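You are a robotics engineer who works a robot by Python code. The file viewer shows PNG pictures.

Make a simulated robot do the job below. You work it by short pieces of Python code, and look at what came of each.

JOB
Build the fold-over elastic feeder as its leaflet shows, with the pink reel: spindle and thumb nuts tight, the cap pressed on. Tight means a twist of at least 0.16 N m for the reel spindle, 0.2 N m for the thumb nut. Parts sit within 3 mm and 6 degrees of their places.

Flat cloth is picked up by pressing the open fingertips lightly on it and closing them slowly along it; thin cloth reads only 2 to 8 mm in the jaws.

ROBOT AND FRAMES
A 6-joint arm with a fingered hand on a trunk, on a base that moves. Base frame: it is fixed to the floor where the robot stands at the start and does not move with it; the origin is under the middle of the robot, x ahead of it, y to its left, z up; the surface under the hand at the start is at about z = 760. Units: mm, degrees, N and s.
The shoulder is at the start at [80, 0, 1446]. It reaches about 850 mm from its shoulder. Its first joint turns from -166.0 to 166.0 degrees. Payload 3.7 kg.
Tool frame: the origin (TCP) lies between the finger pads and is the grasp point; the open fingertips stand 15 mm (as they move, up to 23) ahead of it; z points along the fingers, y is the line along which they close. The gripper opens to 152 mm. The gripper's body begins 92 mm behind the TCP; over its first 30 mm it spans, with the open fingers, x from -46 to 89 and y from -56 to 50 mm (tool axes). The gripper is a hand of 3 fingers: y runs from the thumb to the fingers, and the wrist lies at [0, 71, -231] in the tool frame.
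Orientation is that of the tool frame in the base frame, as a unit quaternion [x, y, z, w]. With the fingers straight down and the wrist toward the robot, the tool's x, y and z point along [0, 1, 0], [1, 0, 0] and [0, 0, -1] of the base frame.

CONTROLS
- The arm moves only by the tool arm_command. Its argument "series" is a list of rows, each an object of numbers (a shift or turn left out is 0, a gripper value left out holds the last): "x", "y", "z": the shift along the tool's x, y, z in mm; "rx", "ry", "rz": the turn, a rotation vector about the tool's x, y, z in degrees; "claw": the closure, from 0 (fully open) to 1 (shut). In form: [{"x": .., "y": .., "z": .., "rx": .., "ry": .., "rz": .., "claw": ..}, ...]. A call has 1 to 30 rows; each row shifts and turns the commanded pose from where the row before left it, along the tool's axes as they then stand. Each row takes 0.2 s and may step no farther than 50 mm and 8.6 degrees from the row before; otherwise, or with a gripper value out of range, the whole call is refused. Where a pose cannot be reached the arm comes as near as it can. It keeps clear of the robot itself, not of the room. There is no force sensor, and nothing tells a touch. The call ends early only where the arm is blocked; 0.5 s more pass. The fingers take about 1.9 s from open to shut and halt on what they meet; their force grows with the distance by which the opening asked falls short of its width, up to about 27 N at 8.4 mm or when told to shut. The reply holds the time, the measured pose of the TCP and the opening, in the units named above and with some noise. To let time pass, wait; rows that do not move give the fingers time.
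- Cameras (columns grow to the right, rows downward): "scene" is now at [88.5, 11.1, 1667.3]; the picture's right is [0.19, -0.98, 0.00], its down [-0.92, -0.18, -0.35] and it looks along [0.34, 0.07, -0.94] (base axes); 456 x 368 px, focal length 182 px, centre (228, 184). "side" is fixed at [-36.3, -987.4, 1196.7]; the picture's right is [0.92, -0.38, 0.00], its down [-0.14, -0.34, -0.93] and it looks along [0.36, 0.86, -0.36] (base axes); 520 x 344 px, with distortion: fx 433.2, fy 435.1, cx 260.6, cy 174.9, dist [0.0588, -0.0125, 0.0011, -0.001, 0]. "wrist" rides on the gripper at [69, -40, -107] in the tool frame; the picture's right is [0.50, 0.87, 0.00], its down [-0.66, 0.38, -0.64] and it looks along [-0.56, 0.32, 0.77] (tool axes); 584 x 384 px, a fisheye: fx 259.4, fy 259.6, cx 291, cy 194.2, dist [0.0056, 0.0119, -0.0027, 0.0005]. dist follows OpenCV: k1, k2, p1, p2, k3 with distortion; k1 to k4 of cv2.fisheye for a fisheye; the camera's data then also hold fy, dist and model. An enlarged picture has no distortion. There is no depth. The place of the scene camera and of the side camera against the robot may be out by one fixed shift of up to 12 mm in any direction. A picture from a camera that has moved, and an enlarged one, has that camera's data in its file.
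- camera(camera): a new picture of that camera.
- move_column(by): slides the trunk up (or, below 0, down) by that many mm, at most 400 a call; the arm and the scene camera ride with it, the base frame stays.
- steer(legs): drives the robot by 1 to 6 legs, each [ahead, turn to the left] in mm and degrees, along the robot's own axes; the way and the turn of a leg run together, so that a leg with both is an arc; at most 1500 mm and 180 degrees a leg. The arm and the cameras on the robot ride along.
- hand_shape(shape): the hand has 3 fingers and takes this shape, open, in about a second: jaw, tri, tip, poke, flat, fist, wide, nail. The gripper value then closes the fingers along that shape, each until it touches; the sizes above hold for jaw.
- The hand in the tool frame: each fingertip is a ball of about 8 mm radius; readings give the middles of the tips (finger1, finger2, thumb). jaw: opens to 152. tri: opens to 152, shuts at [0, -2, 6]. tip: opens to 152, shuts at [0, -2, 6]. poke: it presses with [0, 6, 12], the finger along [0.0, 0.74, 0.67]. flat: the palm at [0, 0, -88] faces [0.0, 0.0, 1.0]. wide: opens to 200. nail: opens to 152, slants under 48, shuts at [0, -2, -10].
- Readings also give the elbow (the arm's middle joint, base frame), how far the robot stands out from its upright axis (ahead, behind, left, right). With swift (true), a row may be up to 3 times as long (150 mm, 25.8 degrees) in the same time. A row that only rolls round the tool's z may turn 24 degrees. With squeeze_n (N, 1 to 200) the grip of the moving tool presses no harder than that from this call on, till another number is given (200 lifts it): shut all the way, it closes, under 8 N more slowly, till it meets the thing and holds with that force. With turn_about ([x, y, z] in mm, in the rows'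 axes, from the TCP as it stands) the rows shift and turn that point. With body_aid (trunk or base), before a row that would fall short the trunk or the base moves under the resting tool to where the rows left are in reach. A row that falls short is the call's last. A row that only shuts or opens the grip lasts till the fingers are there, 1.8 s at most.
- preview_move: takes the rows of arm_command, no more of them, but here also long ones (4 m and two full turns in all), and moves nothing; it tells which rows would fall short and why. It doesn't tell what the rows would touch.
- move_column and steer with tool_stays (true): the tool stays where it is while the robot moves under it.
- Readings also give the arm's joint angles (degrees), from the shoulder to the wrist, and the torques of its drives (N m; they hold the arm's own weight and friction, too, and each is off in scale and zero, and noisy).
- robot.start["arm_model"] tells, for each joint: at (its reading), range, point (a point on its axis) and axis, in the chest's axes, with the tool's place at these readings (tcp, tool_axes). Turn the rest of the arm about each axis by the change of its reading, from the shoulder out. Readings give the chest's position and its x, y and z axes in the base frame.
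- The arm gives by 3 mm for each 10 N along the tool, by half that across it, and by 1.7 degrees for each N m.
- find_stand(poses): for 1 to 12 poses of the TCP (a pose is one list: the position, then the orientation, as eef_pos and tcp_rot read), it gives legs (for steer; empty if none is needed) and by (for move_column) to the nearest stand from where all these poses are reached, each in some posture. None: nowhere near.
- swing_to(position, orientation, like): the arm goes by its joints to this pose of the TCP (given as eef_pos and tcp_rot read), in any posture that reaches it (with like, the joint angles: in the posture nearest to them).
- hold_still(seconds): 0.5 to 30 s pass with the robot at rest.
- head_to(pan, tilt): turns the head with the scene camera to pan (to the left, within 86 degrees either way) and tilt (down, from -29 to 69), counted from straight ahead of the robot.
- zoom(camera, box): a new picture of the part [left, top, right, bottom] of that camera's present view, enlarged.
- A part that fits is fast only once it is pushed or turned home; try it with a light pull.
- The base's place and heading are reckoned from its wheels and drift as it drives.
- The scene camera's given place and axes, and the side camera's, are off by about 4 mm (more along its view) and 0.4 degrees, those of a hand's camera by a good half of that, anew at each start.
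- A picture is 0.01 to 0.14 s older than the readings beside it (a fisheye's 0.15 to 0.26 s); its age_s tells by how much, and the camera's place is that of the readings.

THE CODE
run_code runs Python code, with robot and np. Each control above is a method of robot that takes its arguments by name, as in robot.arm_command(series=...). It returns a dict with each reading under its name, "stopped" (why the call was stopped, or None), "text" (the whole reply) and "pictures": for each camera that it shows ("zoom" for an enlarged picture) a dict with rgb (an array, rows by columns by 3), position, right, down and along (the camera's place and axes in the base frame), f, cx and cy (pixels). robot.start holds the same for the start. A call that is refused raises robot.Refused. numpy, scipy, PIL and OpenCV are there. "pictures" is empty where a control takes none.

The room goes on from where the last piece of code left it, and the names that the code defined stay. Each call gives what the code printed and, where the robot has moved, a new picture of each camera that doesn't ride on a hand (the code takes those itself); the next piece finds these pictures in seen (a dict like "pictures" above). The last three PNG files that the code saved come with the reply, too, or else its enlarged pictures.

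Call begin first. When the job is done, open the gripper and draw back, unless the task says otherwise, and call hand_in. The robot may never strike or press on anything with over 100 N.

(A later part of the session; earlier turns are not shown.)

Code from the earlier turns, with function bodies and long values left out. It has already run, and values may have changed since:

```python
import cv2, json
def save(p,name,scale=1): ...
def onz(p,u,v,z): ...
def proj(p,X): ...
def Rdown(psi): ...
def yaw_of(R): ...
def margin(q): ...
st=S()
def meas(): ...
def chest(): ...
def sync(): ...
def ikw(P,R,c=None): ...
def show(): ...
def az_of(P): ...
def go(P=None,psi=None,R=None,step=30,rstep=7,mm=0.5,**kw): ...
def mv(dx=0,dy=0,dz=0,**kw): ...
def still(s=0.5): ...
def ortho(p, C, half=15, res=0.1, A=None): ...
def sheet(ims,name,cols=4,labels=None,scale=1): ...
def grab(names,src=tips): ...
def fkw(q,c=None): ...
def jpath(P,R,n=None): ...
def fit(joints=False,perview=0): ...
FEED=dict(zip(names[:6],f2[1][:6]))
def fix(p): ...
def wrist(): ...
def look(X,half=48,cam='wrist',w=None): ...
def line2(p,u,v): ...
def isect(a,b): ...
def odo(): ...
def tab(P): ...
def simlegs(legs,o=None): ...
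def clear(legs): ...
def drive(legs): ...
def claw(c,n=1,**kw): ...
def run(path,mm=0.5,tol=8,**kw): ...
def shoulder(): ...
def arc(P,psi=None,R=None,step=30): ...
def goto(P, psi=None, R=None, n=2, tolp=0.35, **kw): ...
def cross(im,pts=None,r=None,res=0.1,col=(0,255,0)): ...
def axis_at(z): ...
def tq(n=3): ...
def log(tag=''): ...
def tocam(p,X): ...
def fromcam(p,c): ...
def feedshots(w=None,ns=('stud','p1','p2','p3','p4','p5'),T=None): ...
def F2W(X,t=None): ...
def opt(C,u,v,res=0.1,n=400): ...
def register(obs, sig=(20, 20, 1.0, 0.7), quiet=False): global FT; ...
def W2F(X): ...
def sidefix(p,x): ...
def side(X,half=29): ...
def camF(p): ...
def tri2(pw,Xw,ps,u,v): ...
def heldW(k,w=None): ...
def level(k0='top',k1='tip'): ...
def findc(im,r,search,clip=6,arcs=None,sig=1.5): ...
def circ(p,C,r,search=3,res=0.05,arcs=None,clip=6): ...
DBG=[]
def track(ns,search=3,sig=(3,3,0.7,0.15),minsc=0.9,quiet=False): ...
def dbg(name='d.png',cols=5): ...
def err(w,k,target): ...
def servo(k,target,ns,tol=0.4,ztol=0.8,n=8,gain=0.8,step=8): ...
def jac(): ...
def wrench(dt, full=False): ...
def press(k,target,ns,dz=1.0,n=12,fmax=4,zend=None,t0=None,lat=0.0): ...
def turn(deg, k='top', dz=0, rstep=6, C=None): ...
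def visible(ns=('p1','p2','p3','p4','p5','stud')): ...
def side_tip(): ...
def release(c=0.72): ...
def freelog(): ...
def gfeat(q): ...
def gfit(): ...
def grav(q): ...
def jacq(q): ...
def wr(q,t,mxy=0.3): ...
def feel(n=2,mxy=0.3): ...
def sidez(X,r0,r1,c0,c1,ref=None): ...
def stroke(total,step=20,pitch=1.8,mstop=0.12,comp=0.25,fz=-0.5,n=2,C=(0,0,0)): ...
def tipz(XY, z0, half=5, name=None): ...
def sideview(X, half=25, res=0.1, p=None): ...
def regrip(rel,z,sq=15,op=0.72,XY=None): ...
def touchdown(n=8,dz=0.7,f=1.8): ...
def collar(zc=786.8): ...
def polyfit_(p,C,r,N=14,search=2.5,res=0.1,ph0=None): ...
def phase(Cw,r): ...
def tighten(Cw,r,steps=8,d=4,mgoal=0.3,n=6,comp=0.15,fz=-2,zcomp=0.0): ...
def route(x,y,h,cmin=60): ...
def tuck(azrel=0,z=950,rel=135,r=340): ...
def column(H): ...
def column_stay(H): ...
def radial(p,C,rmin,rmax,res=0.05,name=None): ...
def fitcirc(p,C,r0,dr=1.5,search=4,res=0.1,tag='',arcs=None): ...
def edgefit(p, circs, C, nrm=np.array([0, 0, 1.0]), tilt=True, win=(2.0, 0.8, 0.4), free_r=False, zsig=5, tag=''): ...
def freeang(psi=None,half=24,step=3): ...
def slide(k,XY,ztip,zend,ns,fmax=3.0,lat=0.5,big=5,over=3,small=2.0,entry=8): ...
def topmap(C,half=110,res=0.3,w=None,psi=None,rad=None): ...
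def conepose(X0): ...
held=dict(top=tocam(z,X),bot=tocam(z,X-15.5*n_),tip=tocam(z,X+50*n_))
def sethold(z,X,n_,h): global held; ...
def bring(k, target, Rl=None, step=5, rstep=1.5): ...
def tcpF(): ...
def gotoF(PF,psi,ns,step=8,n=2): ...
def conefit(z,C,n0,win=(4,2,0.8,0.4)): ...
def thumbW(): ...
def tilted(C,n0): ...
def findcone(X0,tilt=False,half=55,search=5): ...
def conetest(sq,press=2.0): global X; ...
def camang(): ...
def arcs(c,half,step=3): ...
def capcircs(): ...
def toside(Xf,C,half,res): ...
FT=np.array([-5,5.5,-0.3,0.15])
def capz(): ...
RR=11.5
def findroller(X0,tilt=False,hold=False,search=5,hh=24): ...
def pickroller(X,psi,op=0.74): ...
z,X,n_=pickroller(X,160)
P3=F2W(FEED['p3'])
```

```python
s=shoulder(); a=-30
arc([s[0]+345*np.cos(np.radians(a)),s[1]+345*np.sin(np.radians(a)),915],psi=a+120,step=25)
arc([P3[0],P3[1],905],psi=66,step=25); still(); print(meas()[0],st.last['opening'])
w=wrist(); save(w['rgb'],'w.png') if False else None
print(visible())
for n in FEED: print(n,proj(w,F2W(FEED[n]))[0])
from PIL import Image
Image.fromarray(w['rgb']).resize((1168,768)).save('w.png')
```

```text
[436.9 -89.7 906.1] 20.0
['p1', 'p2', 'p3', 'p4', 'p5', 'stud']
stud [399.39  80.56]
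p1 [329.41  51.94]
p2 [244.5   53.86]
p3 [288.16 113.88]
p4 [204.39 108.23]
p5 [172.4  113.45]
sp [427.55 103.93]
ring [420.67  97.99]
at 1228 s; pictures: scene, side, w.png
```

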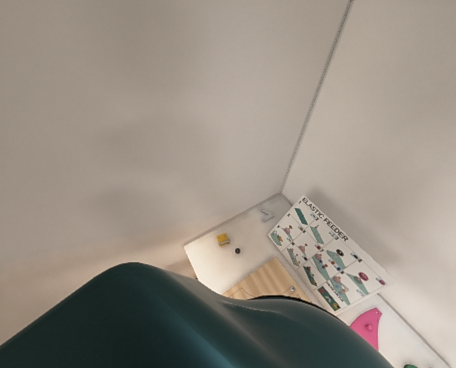

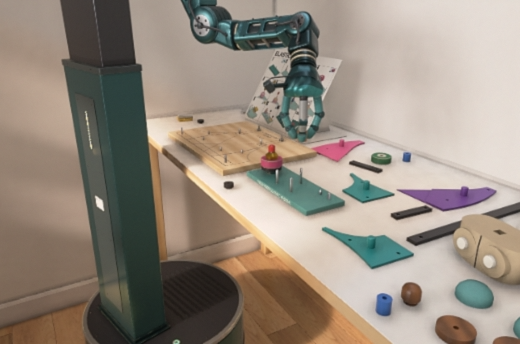

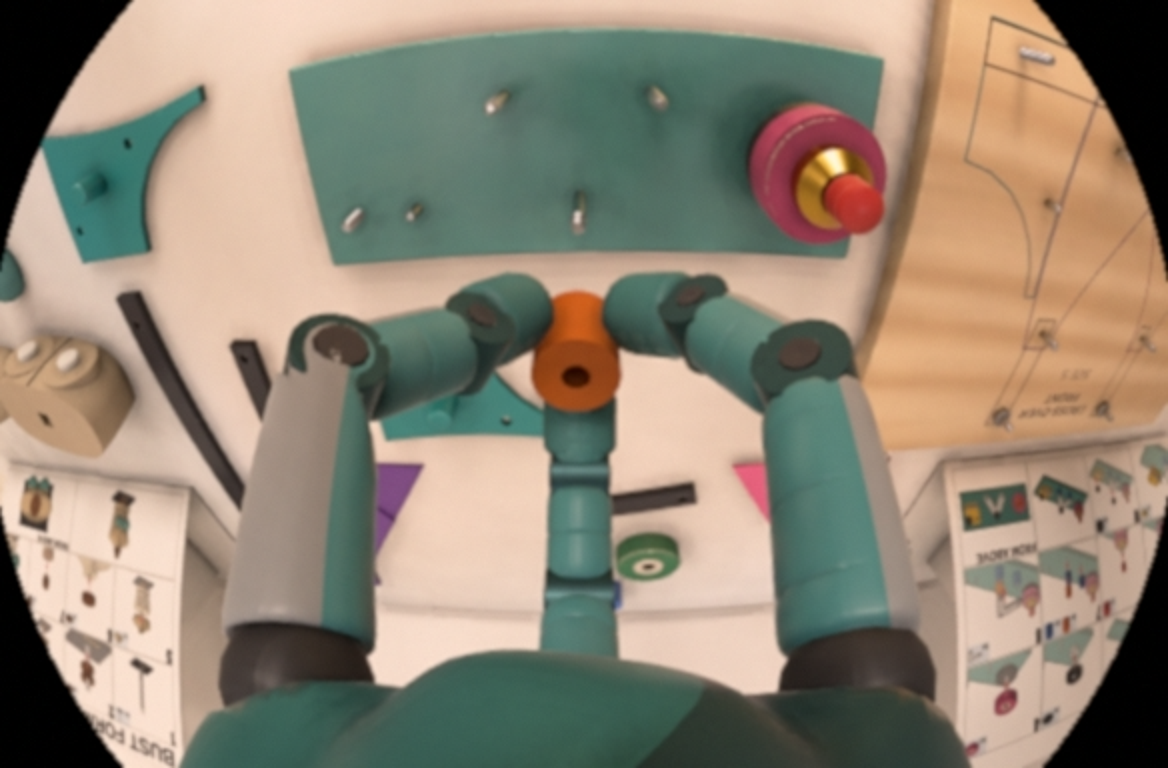

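```python
DBG.clear()
w=track(['p1','p2','p3','p4','p5'],search=6,sig=(10,10,0.7,0.5))
goto(np.r_[F2W(FEED['p3'])[:2],865],psi=66,step=12)
w=track(['p1','p2','p3','p4','p5'],search=4)
z,X,n_=findroller(heldW('top'),True,True); print(X-meas()[0], st.last['opening'])
for n in FEED: print(n,proj(w,F2W(FEED[n]))[0])
dbg(cols=5)
```

```text
FT [-5.2   6.91  0.62  0.95] res [1.12 0.89 0.79 0.1  0.46]
FT [-4.94  6.59  0.1   0.3 ] res [0.05 0.16 0.05 0.11 0.12]
roller centre [441.41 -89.31 870.11] tilt deg [-0.92  1.5 ] scale 1.0000 inliers 217 221
[3.01 0.09 4.51] 19.5
stud [419.97  94.58]
p1 [341.85  60.97]
p2 [236.91  62.6 ]
p3 [290.38 135.68]
p4 [192.25 125.12]
p5 [155.96 131.13]
sp [458.36 128.75]
ring [448.91 119.86]
at 1232 s; pictures: scene, side
```

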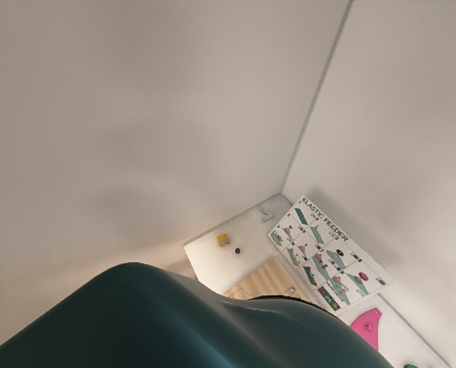

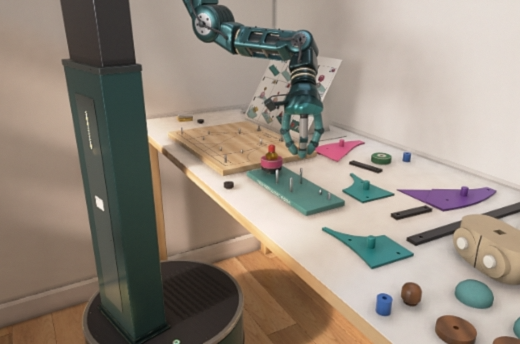

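```python
import os
print(os.getcwd(), [ (f,os.path.getmtime(f)) for f in os.listdir('.') if f.endswith('.png')][-8:])
w=track(['p1','p2','p3','p4','p5'],search=3)
z,X,n_=findroller(heldW('top'),True,True); print(X-meas()[0], st.last['opening'])
dbg(cols=3)
```

```text
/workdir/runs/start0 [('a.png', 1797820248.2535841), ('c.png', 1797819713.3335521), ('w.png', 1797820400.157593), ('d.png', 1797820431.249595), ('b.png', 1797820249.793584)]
FT [-4.87  6.57  0.05  0.22] res [0.08 0.13 0.01 0.1  0.06]
roller centre [441.42 -89.31 870.1 ] tilt deg [-0.91  1.52] scale 1.0000 inliers 217 221
[3.02 0.09 4.5 ] 19.5
at 1232 s; pictures: d.png
```

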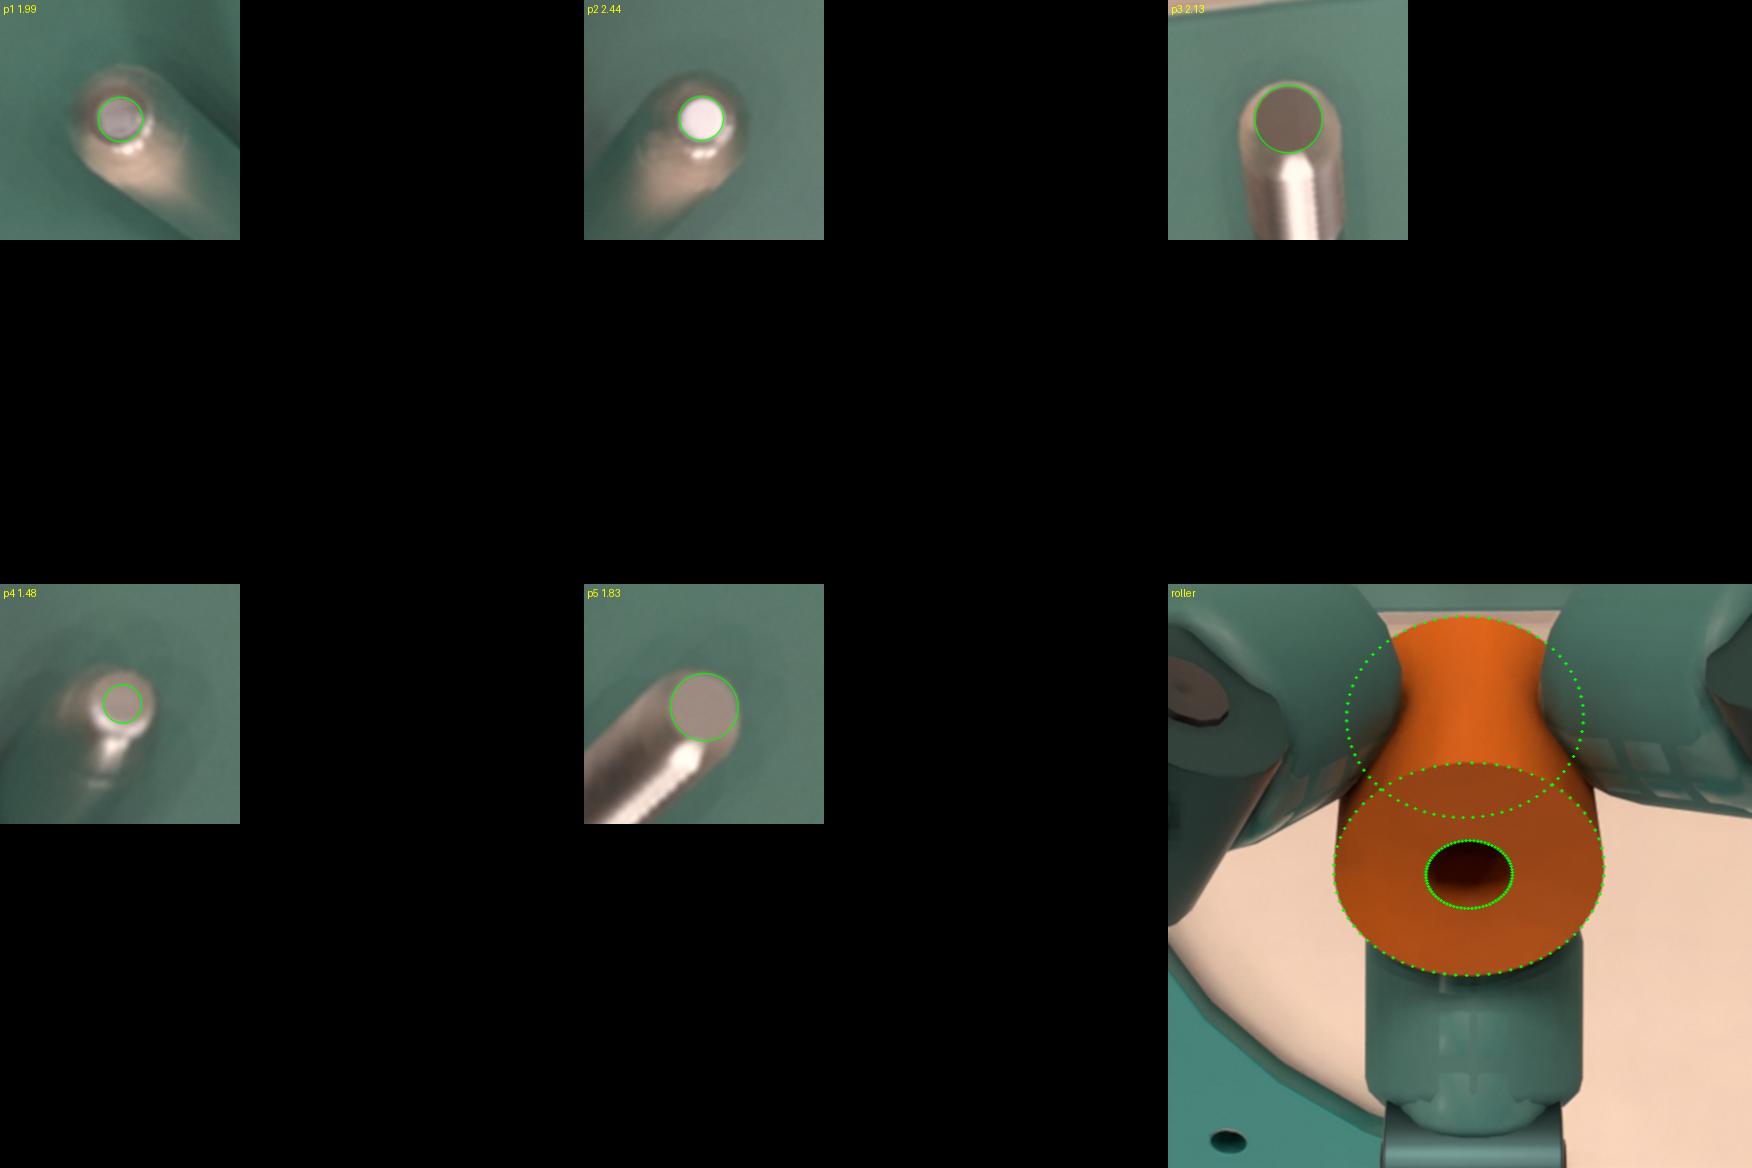

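```python
sethold(z,X,n_,24)
Rl,a=level(); print(a)
p3=np.array(FEED['p3'])
bring('bot',F2W(p3+[0,0,10]),Rl); print(level()[1])
DBG.clear(); vs=visible(('p1','p2','p3','p4','p5')); print(vs)
e=servo('bot',p3+[0,0,2.5],['p1','p2'],tol=0.35)
z,X,n_=findroller(heldW('top'),True,True); print(X-heldW('top'))
DBG[:]=DBG[-3:]; dbg(cols=3)
```

```text
[-0.91  1.52 57.27]
[ 0.36 -0.17 57.3 ]
['p1', 'p2']
0 e [-0.13 -1.41 -7.26] FT [-4.18  7.54  0.01  0.19]
1 e [ 0.35 -0.05 -0.28] FT [-4.08  7.05  0.09  0.23]
2 e [ 0.34 -0.07 -0.29] FT [-4.09  7.12  0.08  0.22]
3 e [ 0.37 -0.09 -0.28] FT [-4.06  7.11  0.08  0.25]
4 e [-1.06 -0.35  0.82] FT [-4.42  4.9  -0.67  0.24]
5 e [-0.98 -0.43  0.07] FT [-3.66  6.92 -0.69  0.17]
6 e [ 0.33  0.19 -0.  ] FT [-3.33  6.77  0.89  0.2 ]
7 e [ 0.32  0.19 -0.67] FT [-4.88  5.88  0.83  0.29]
end [-0.13 -0.49 -0.19]
roller centre [440.98 -90.16 843.4 ] tilt deg [ 0.73 -1.  ] scale 1.0000 inliers 219 220
[ 0.09 -0.35 -0.06]
at 1244 s; pictures: scene, side, d.png
```

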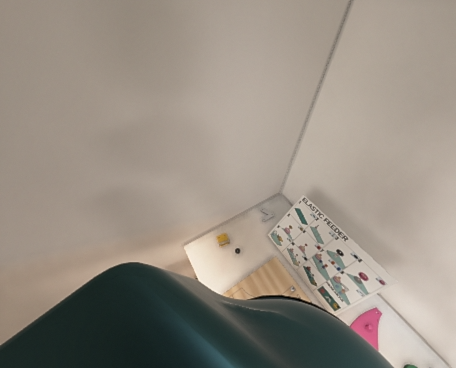

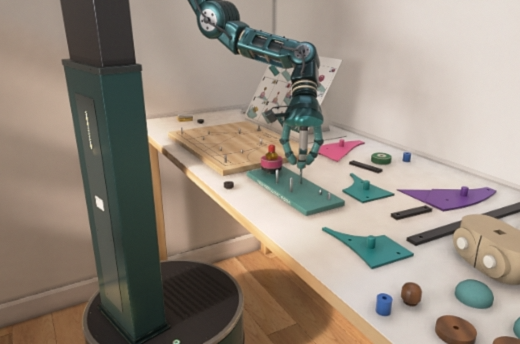

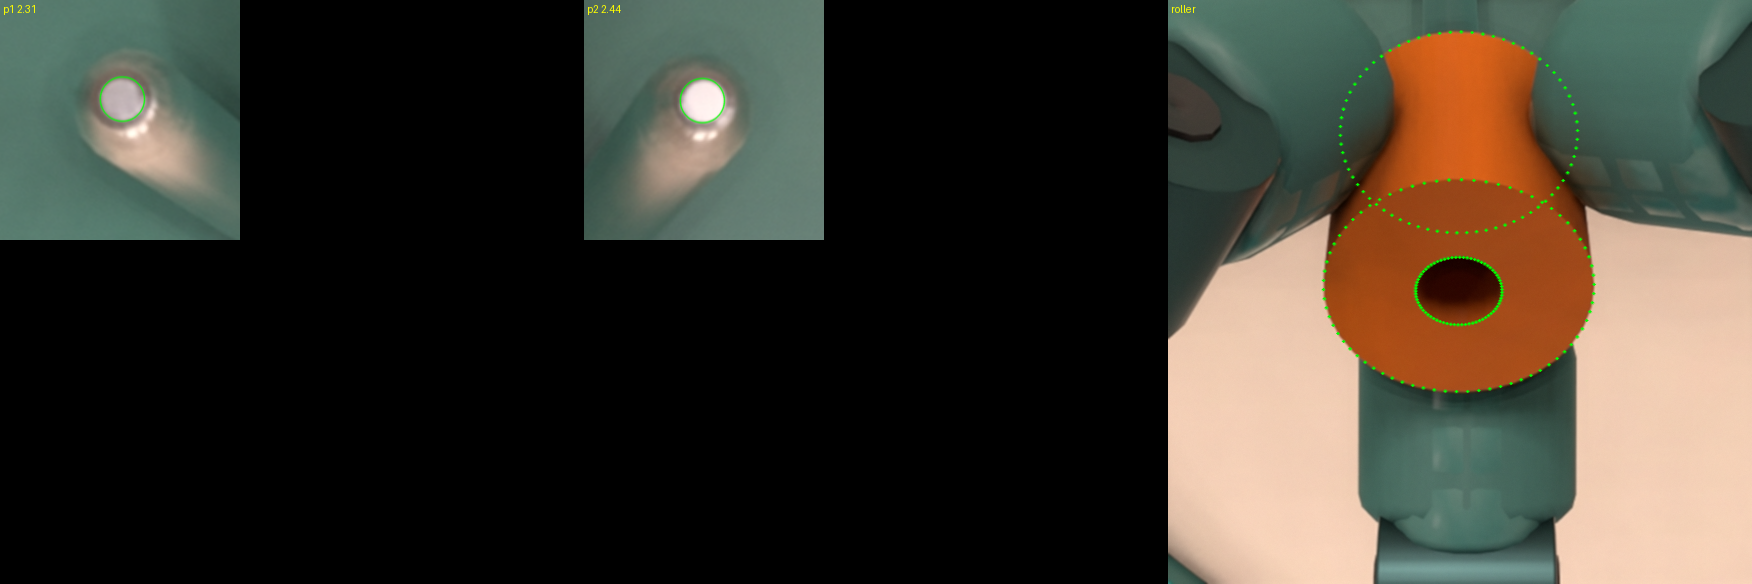

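```python
sethold(z,X,n_,24); DBG.clear()
r=slide('bot',p3[:2],p3[2],774.8,('p1','p2'),fmax=3.0,big=5); print(r)
w=wrist(); save(w,'w.png',2); DBG.clear()
```

```text
0 zb 816.6 e [-0.35 -0.01] F [ 0.36 -0.48 -0.95] open 19.6
1 zb 814.8 e [-0.31 -0.04] F [-0.66  0.69  0.38] open 19.5
2 zb 813.0 e [-0.29  0.05] F [-0.02 -0.1  -0.49] open 19.5
3 zb 810.8 e [ 0.47 -0.11] F [-0.02  0.68  0.34] open 19.5
4 zb 808.8 e [ 0.48 -0.12] F [-0.14  0.15 -0.07] open 19.5
5 zb 806.6 e [ 0.44 -0.12] F [ 0.12 -0.14 -0.55] open 19.5
6 zb 801.9 e [-0.58  0.6 ] F [ 0.22  0.   -0.37] open 19.5
7 zb 796.9 e [0.26 0.59] F [-0.03 -0.42 -0.12] open 19.5
8 zb 791.7 e [0.31 0.39] F [ 0.9  -1.71 -1.7 ] open 19.5
9 zb 787.2 e [0.18 0.43] F [-0.45  0.49  0.25] open 19.5
10 zb 781.4 e [0.23 0.35] F [-0.   -0.15 -0.3 ] open 19.5
11 zb 778.3 e [-0.32 -0.01] F [ 0.24 -0.17 -0.16] open 19.5
12 zb 777.0 e [-0.33 -0.02] F [ 0.36 -0.47 -0.69] open 19.2
13 zb 775.7 e [-0.34  0.11] F [-0.   -0.02 -0.3 ] open 19.2
14 zb 775.5 e [ 0.34 -0.08] F [ 0.02 -0.41 -0.51] open 19.8
15 zb 774.9 e [ 0.3  -0.16] F [-0.15 -0.08 -1.43] open 19.5
16 zb 774.1 e [ 0.51 -0.02] F [ 0.6  -1.17 -4.08] open 19.6
contact
(np.float64(774.1003535208258), array([ 0.6 , -1.17, -4.08,  0.04,  0.07, -0.02]))
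at 1277 s; pictures: scene, side, w.png
```

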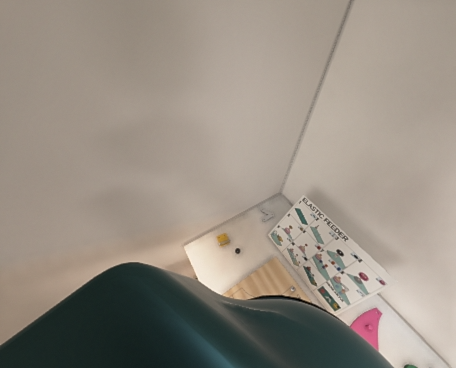

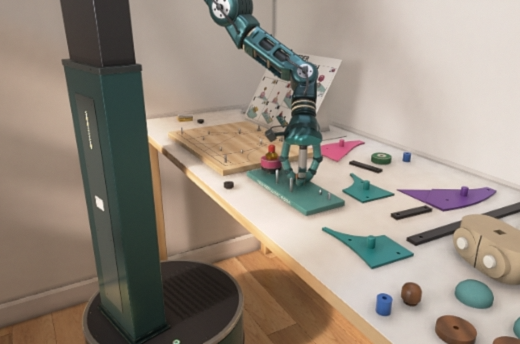

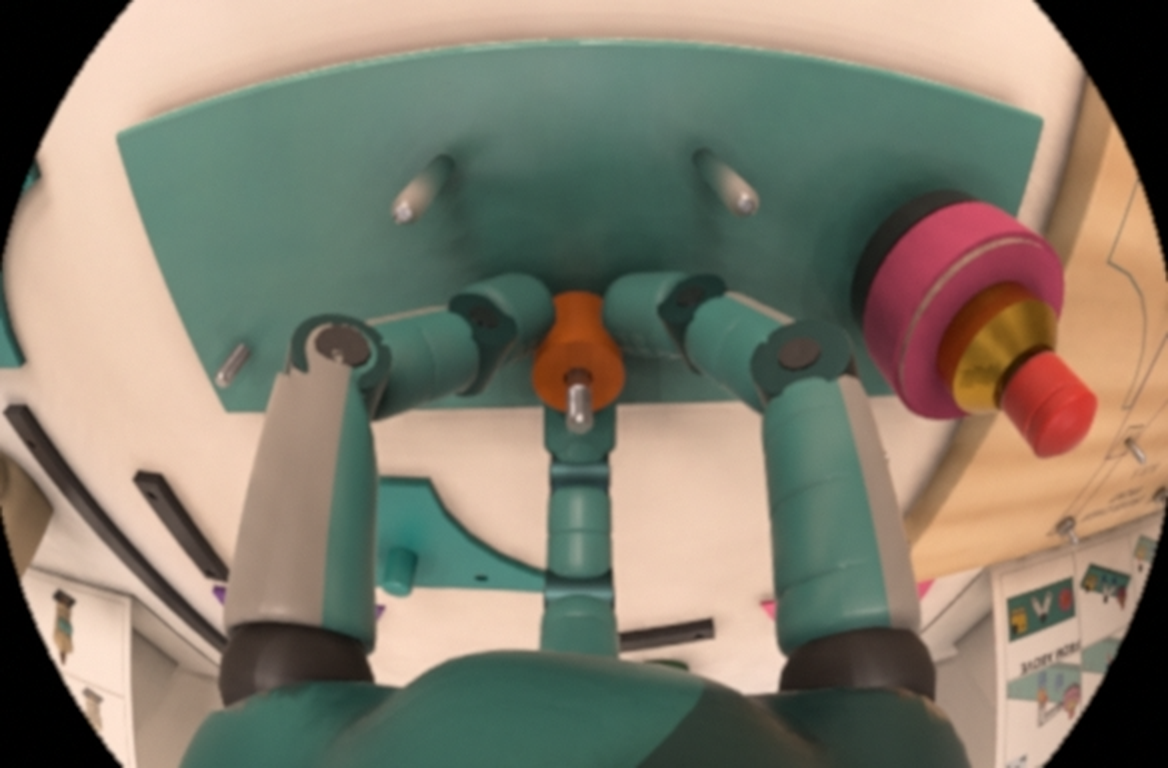

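```python
print(release(0.78)); mv(dz=40,step=8); mv(dz=70,step=15); still()
w=wrist(); save(w,'w.png',2)
print(odo(), route(210,-28,0))
```

```text
34.4
[130.4 286.4  20.4] (np.float64(1110.9575880391133), [[-50, 0], [0, np.float64(39.30002485430117)], [np.float64(-343.95743891330625), 0], [0, np.float64(-59.70002485430116)], [300, 0]], {'col': 63, 'leg': 128, 'wall': 177, 'handwall': 586, 'handfwd': 575})
at 1283 s; pictures: scene, side, w.png
```

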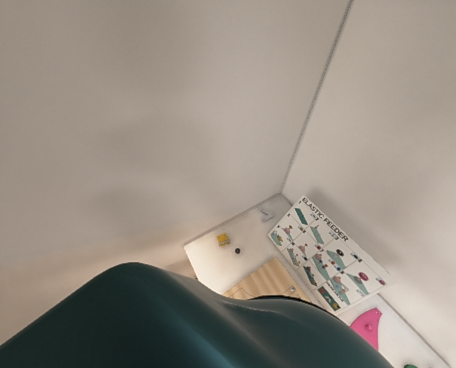

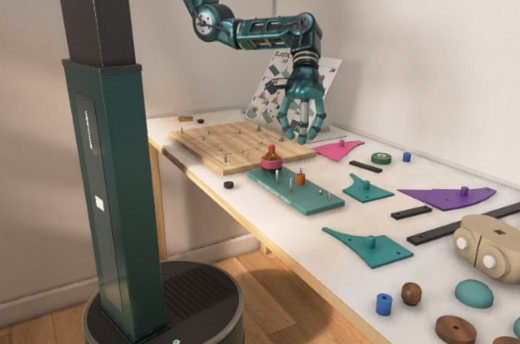

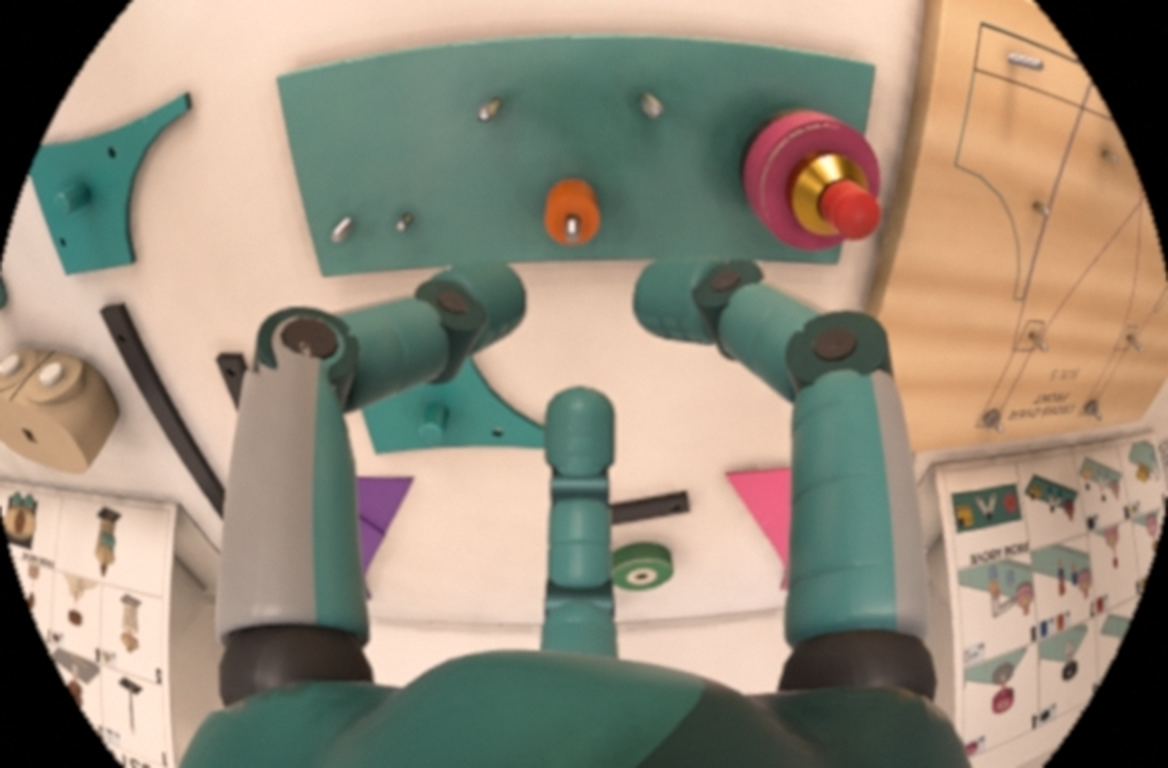

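```python
tuck(azrel=0,z=980,rel=135,r=340)
c,legs,m=route(210,-28,0); print(legs,m)
drive(legs)
print(meas()[0], yaw_of(meas()[1]))
w=wrist(); save(w,'w.png',2)
```

```text
[[-50, 0], [0, np.float64(39.30002485430117)], [np.float64(-343.95743891330625), 0], [0, np.float64(-59.70002485430116)], [300, 0]] {'col': 63, 'leg': 128, 'wall': 177, 'handwall': 162, 'handfwd': 624}
{'col': 63, 'leg': 128, 'wall': 177, 'handwall': 162, 'handfwd': 624} [210. -28.   0.]
odo [218.8 -30.4   1.1]
t 1300.0 P [640.5 -24.3 982.3] yaw 135.8 err [0. 0. 0.] [0. 0. 0.] open 34.3 q [-10.0, 2.9, 0.0, 118.3, -31.9, -94.6, -135.1] chest [220.8, -33.2, 1447.0]
[640.5 -24.3 982.3] 135.79526198361876
at 1300 s; pictures: scene, side, w.png
```

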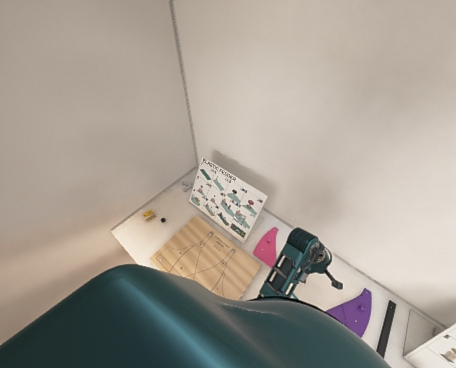

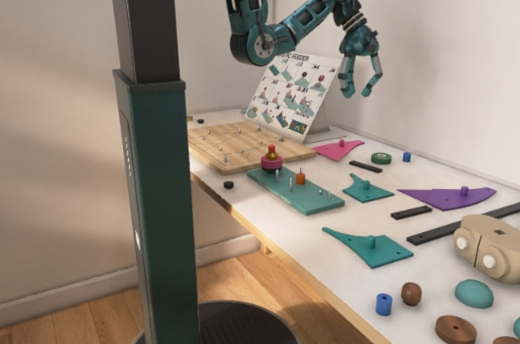

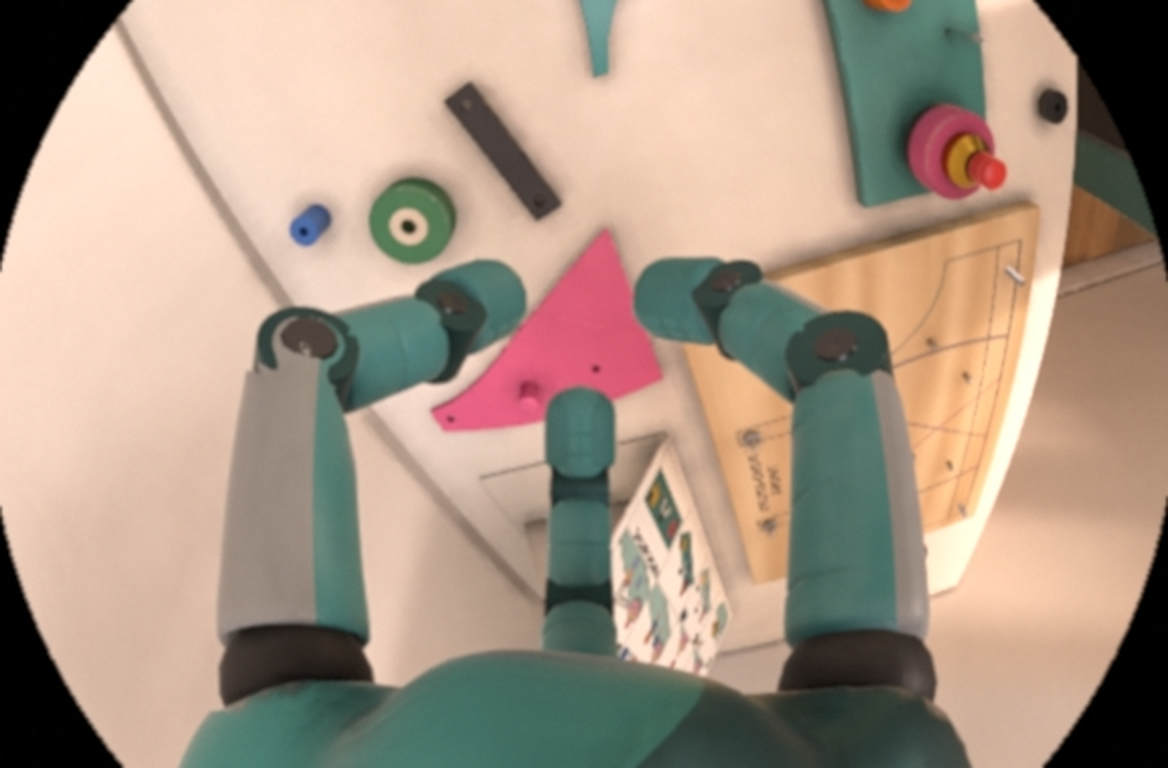

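```python
for q in [(304,231),(409,227)]: print(onz(w,q[0]/2,q[1]/2,783))
for q in [(130,40),(200,180),(280,295),(400,452)]: print('wall',onz(w,q[0]/2,q[1]/2,759.3))
B1=onz(w,152,115.5,783.3)
DBG.clear(); z,X,n_=findroller(B1,search=6); B1=X
for H in (1446,1385,1325,1280):
    cp,cR=chest(); c=(cp+[0,0,H-cp[2]],cR)
    print(H,[(psi,[None if (q:=ikw(np.r_[X[:2],zz],Rdown(psi),c)) is None else round(margin(q)) for zz in (778,870)]) for psi in (90,105,120,135,150,165)])
dbg()
```

```text
[836.54 -32.97 783.  ]
[761.55 -10.09 783.  ]
wall [ 927.86 -228.76  759.3 ]
wall [ 921.31 -100.39  759.3 ]
wall [904.7   14.04 759.3 ]
wall [884.07 205.31 759.3 ]
roller centre [838.97 -32.3  780.81] tilt deg [0. 0.] scale 1.0000 inliers 207 208
1446 [(90, [None, None]), (105, [None, None]), (120, [None, None]), (135, [None, 29]), (150, [None, 39]), (165, [None, 18])]
1385 [(90, [None, None]), (105, [None, 33]), (120, [None, 41]), (135, [None, 48]), (150, [None, 32]), (165, [25, 12])]
1325 [(90, [None, 19]), (105, [None, 24]), (120, [32, 30]), (135, [44, 37]), (150, [36, 26]), (165, [15, 9])]
1280 [(90, [15, 11]), (105, [33, 17]), (120, [39, 24]), (135, [45, 29]), (150, [30, 23]), (165, [12, 8])]
at 1300 s; pictures: d.png
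```

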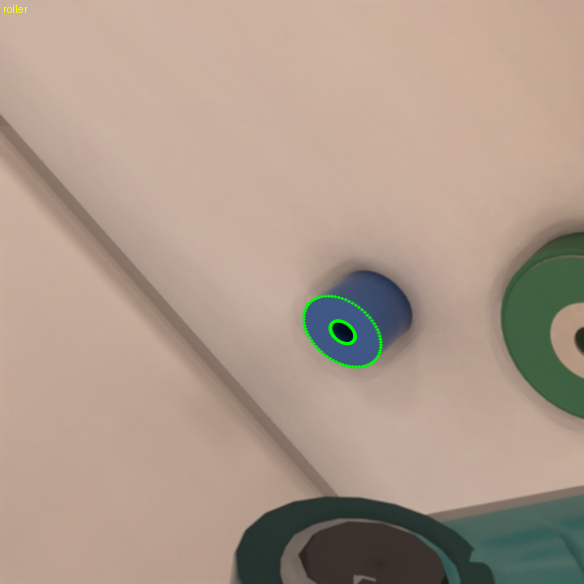

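```python
claw(0.76,2)
column(1325); print(meas()[0], st.last.get('elbow'))
go([760,-30,880],psi=133,step=15); still()
goto([B1[0]-15,B1[1],850],psi=133,step=10)
w=wrist(); save(w,'w.png',2); DBG.clear(); z,X,n_=findroller(B1,search=5); B1=X; print(st.last.get('elbow'))
s=robot.zoom(camera='side',box=[330,60,480,190])['pictures']['zoom']; save(s,'a.png',1.5)
```

```text
[641.  -24.4 859.5] [352.0, -20.7, 987.4]
roller centre [836.53 -32.38 782.65] tilt deg [0. 0.] scale 1.0000 inliers 242 244
[514.0, -9.1, 1055.0]
at 1309 s; pictures: scene, side, w.png, a.png
```

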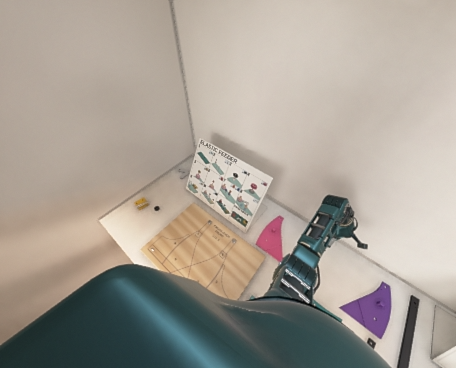

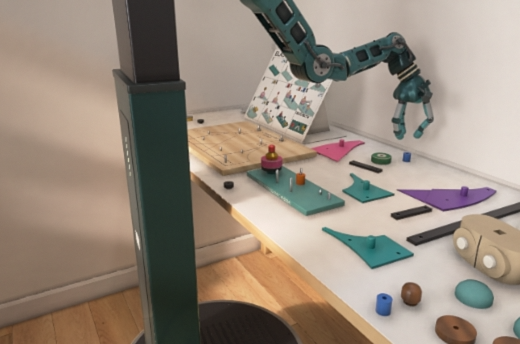

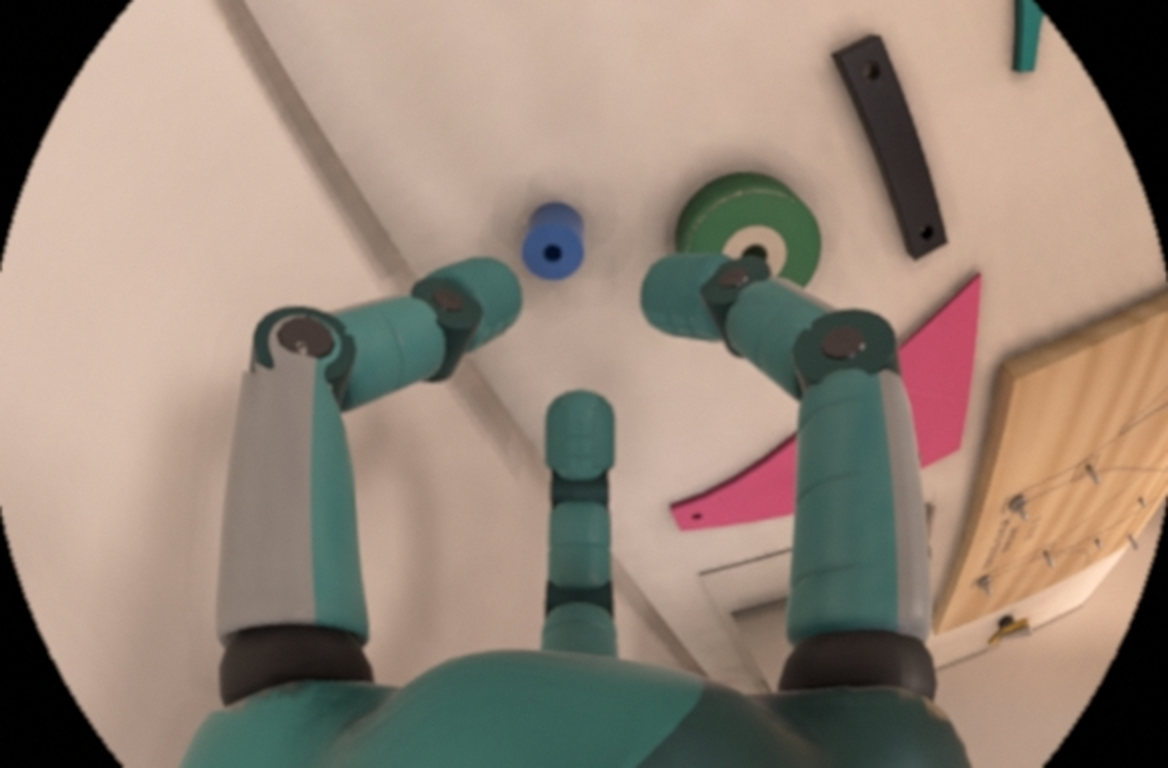

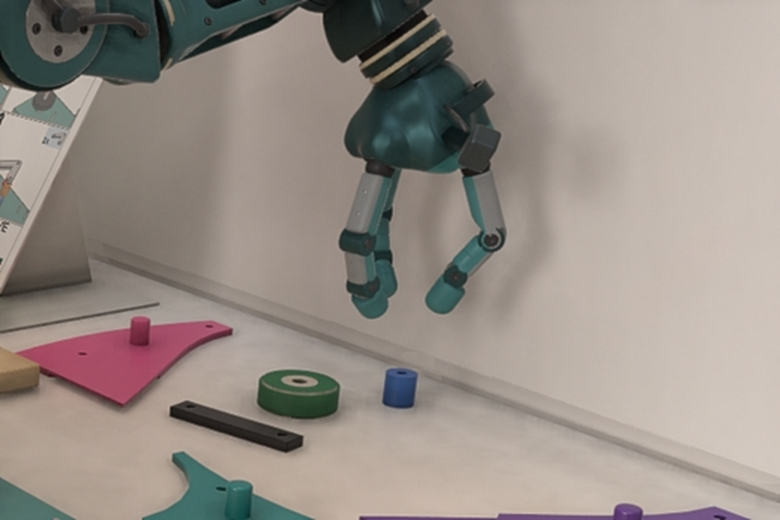

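```python
goto([B1[0],B1[1],840],psi=133,step=8); print(feel(2)[:3])
DBG.clear(); z,X,n_=pickroller(B1,133,op=0.75); sethold(z,X,n_,24)
DBG[:]=DBG[-2:]; dbg(); save(wrist(),'w.png',1.5)
```

```text
[-0.58 -0.22  0.59]
roller centre [836.23 -31.79 782.34] tilt deg [0. 0.] scale 1.0000 inliers 244 244
roller centre [835.76 -32.69 782.1 ] tilt deg [0. 0.] scale 1.0000 inliers 242 244
e [-1.24 -0.7   0.  ] [-0.22  0.15  0.21]
roller centre [837.3  -30.82 818.16] tilt deg [ 0.49 -0.18] scale 1.0000 inliers 219 221
rel [1.9  2.58 3.76] 18.7
at 1325 s; pictures: scene, side, d.png, w.png
```

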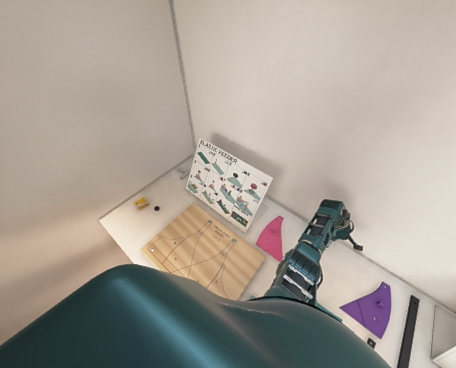

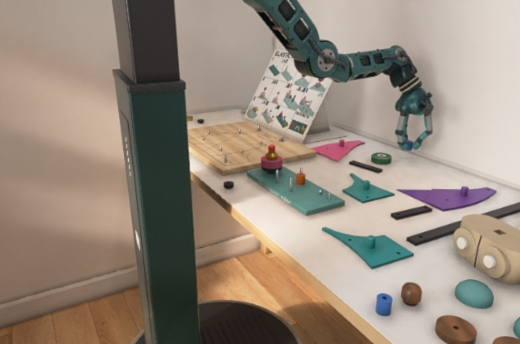

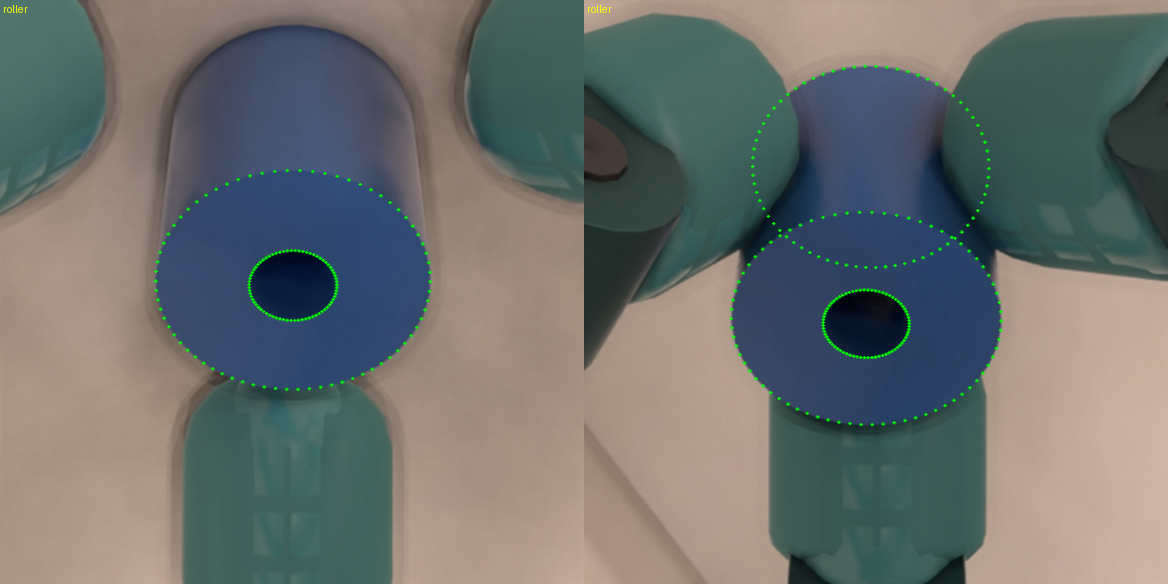

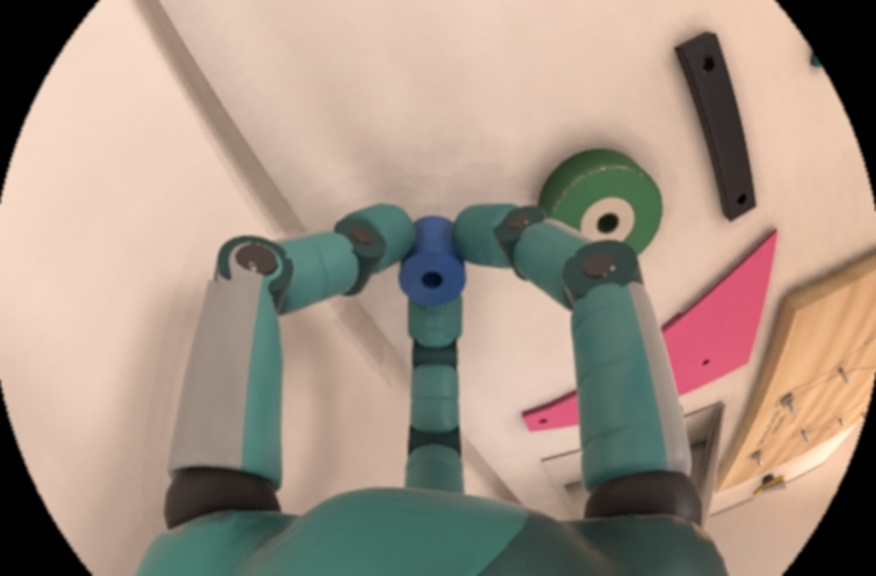

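```python
sync(); mv(dz=45,step=10); go([720,-30,870],step=15); still()
column(1446); tuck(azrel=0,z=980,rel=135,r=340); print(meas()[0],st.last['opening'])
c,legs,m=route(30,-300,0); print(legs,m)
drive(legs)
w=wrist(); save(w,'w.png',2)
for n in FEED: print(n,proj(w,F2W(FEED[n]))[0])
```

```text
[639.9 -24.5 980. ] 18.5
[[-100, 0], [0, np.float64(57.43366169849696)], [np.float64(-313.8298853427933), 0], [0, np.float64(-58.53366169849696)], [75, 0]] {'col': 67, 'leg': 441, 'wall': 492, 'handwall': 473, 'handfwd': 632}
{'col': 67, 'leg': 441, 'wall': 492, 'handwall': 473, 'handfwd': 632} [  30. -300.    0.]
odo [  45.3 -300.7    1.3]
t 1343.0 P [ 464.9 -295.   978.9] yaw 136.5 err [0. 0. 0.] [0. 0. 0.] open 19.2 q [-10.3, 2.5, 0.0, 118.1, -32.1, -94.0, -135.0] chest [47.5, -306.8, 1446.8]
stud [362.89 239.34]
p1 [374.96 221.28]
p2 [369.02 191.85]
p3 [340.74 218.37]
p4 [323.31 165.57]
p5 [316.79 148.59]
sp [368.96 266.08]
ring [367.65 260.17]
at 1343 s; pictures: scene, side, w.png
```

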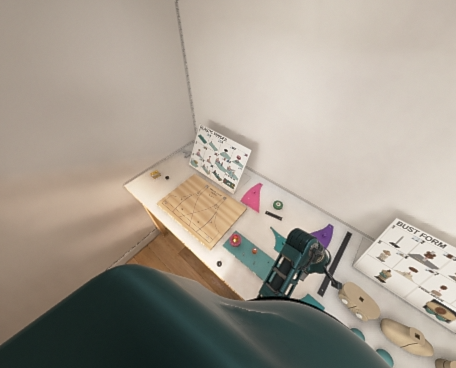

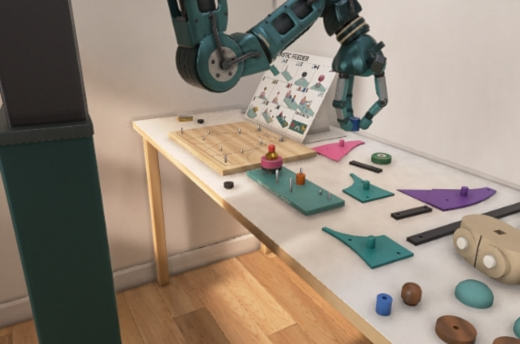

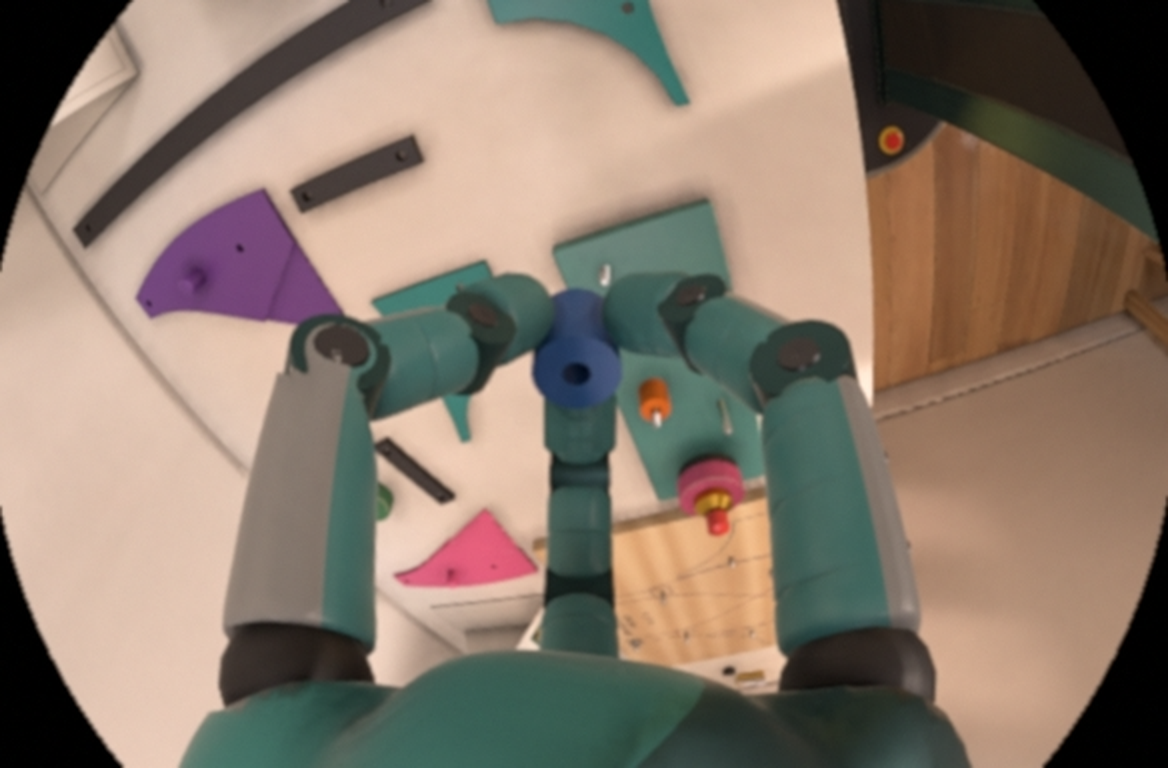

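```python
Xo=onz(w,656/2,418/2,816.3); Xc=onz(w,718/2,523/2,854); print(Xo,F2W(FEED['p3']),Xc,F2W([408.35,2.33,854]))
FT[:2]+=(Xo-F2W(FEED['p3']))[:2]; print(FT)
P1=F2W(FEED['p1']); print(P1,az_of(P1),np.linalg.norm((P1-shoulder())[:2]))
for psi in (170,178,186): print(psi,[None if (q:=ikw(np.r_[P1[:2],zz],Rdown(psi))) is None else round(margin(q)) for zz in (793,850,910)])
arc([P1[0],P1[1],915],psi=183,step=20); still()
w=wrist(); d=w['rgb'].copy(); d=cv2.resize(d,None,fx=2,fy=2)
for n in ('p1','p2','p3','p4','p5'):
    q=proj(w,F2W(FEED[n]))[0]; print(n,q); cv2.circle(d,(int(q[0]*2),int(q[1]*2)),3,(255,0,0),-1)
save(d,'w.png')
```

```text
[ 456.47 -112.93  816.3 ] [440.27 -89.68 816.69] [421.75 -23.57 854.  ] [404.07   8.73 854.35]
[ 12.11 -16.82   0.35   0.11]
[402.96 -87.29 811.54] 38.313044373658926 351.09361001802085
170 [54, 43, 32]
178 [55, 47, 37]
186 [46, 38, 32]
p1 [291.55 107.59]
p2 [328.65  41.27]
p3 [251.11  50.16]
p4 [295.57 -37.53]
p5 [314.33 -70.49]
at 1347 s; pictures: scene, side, w.png
```

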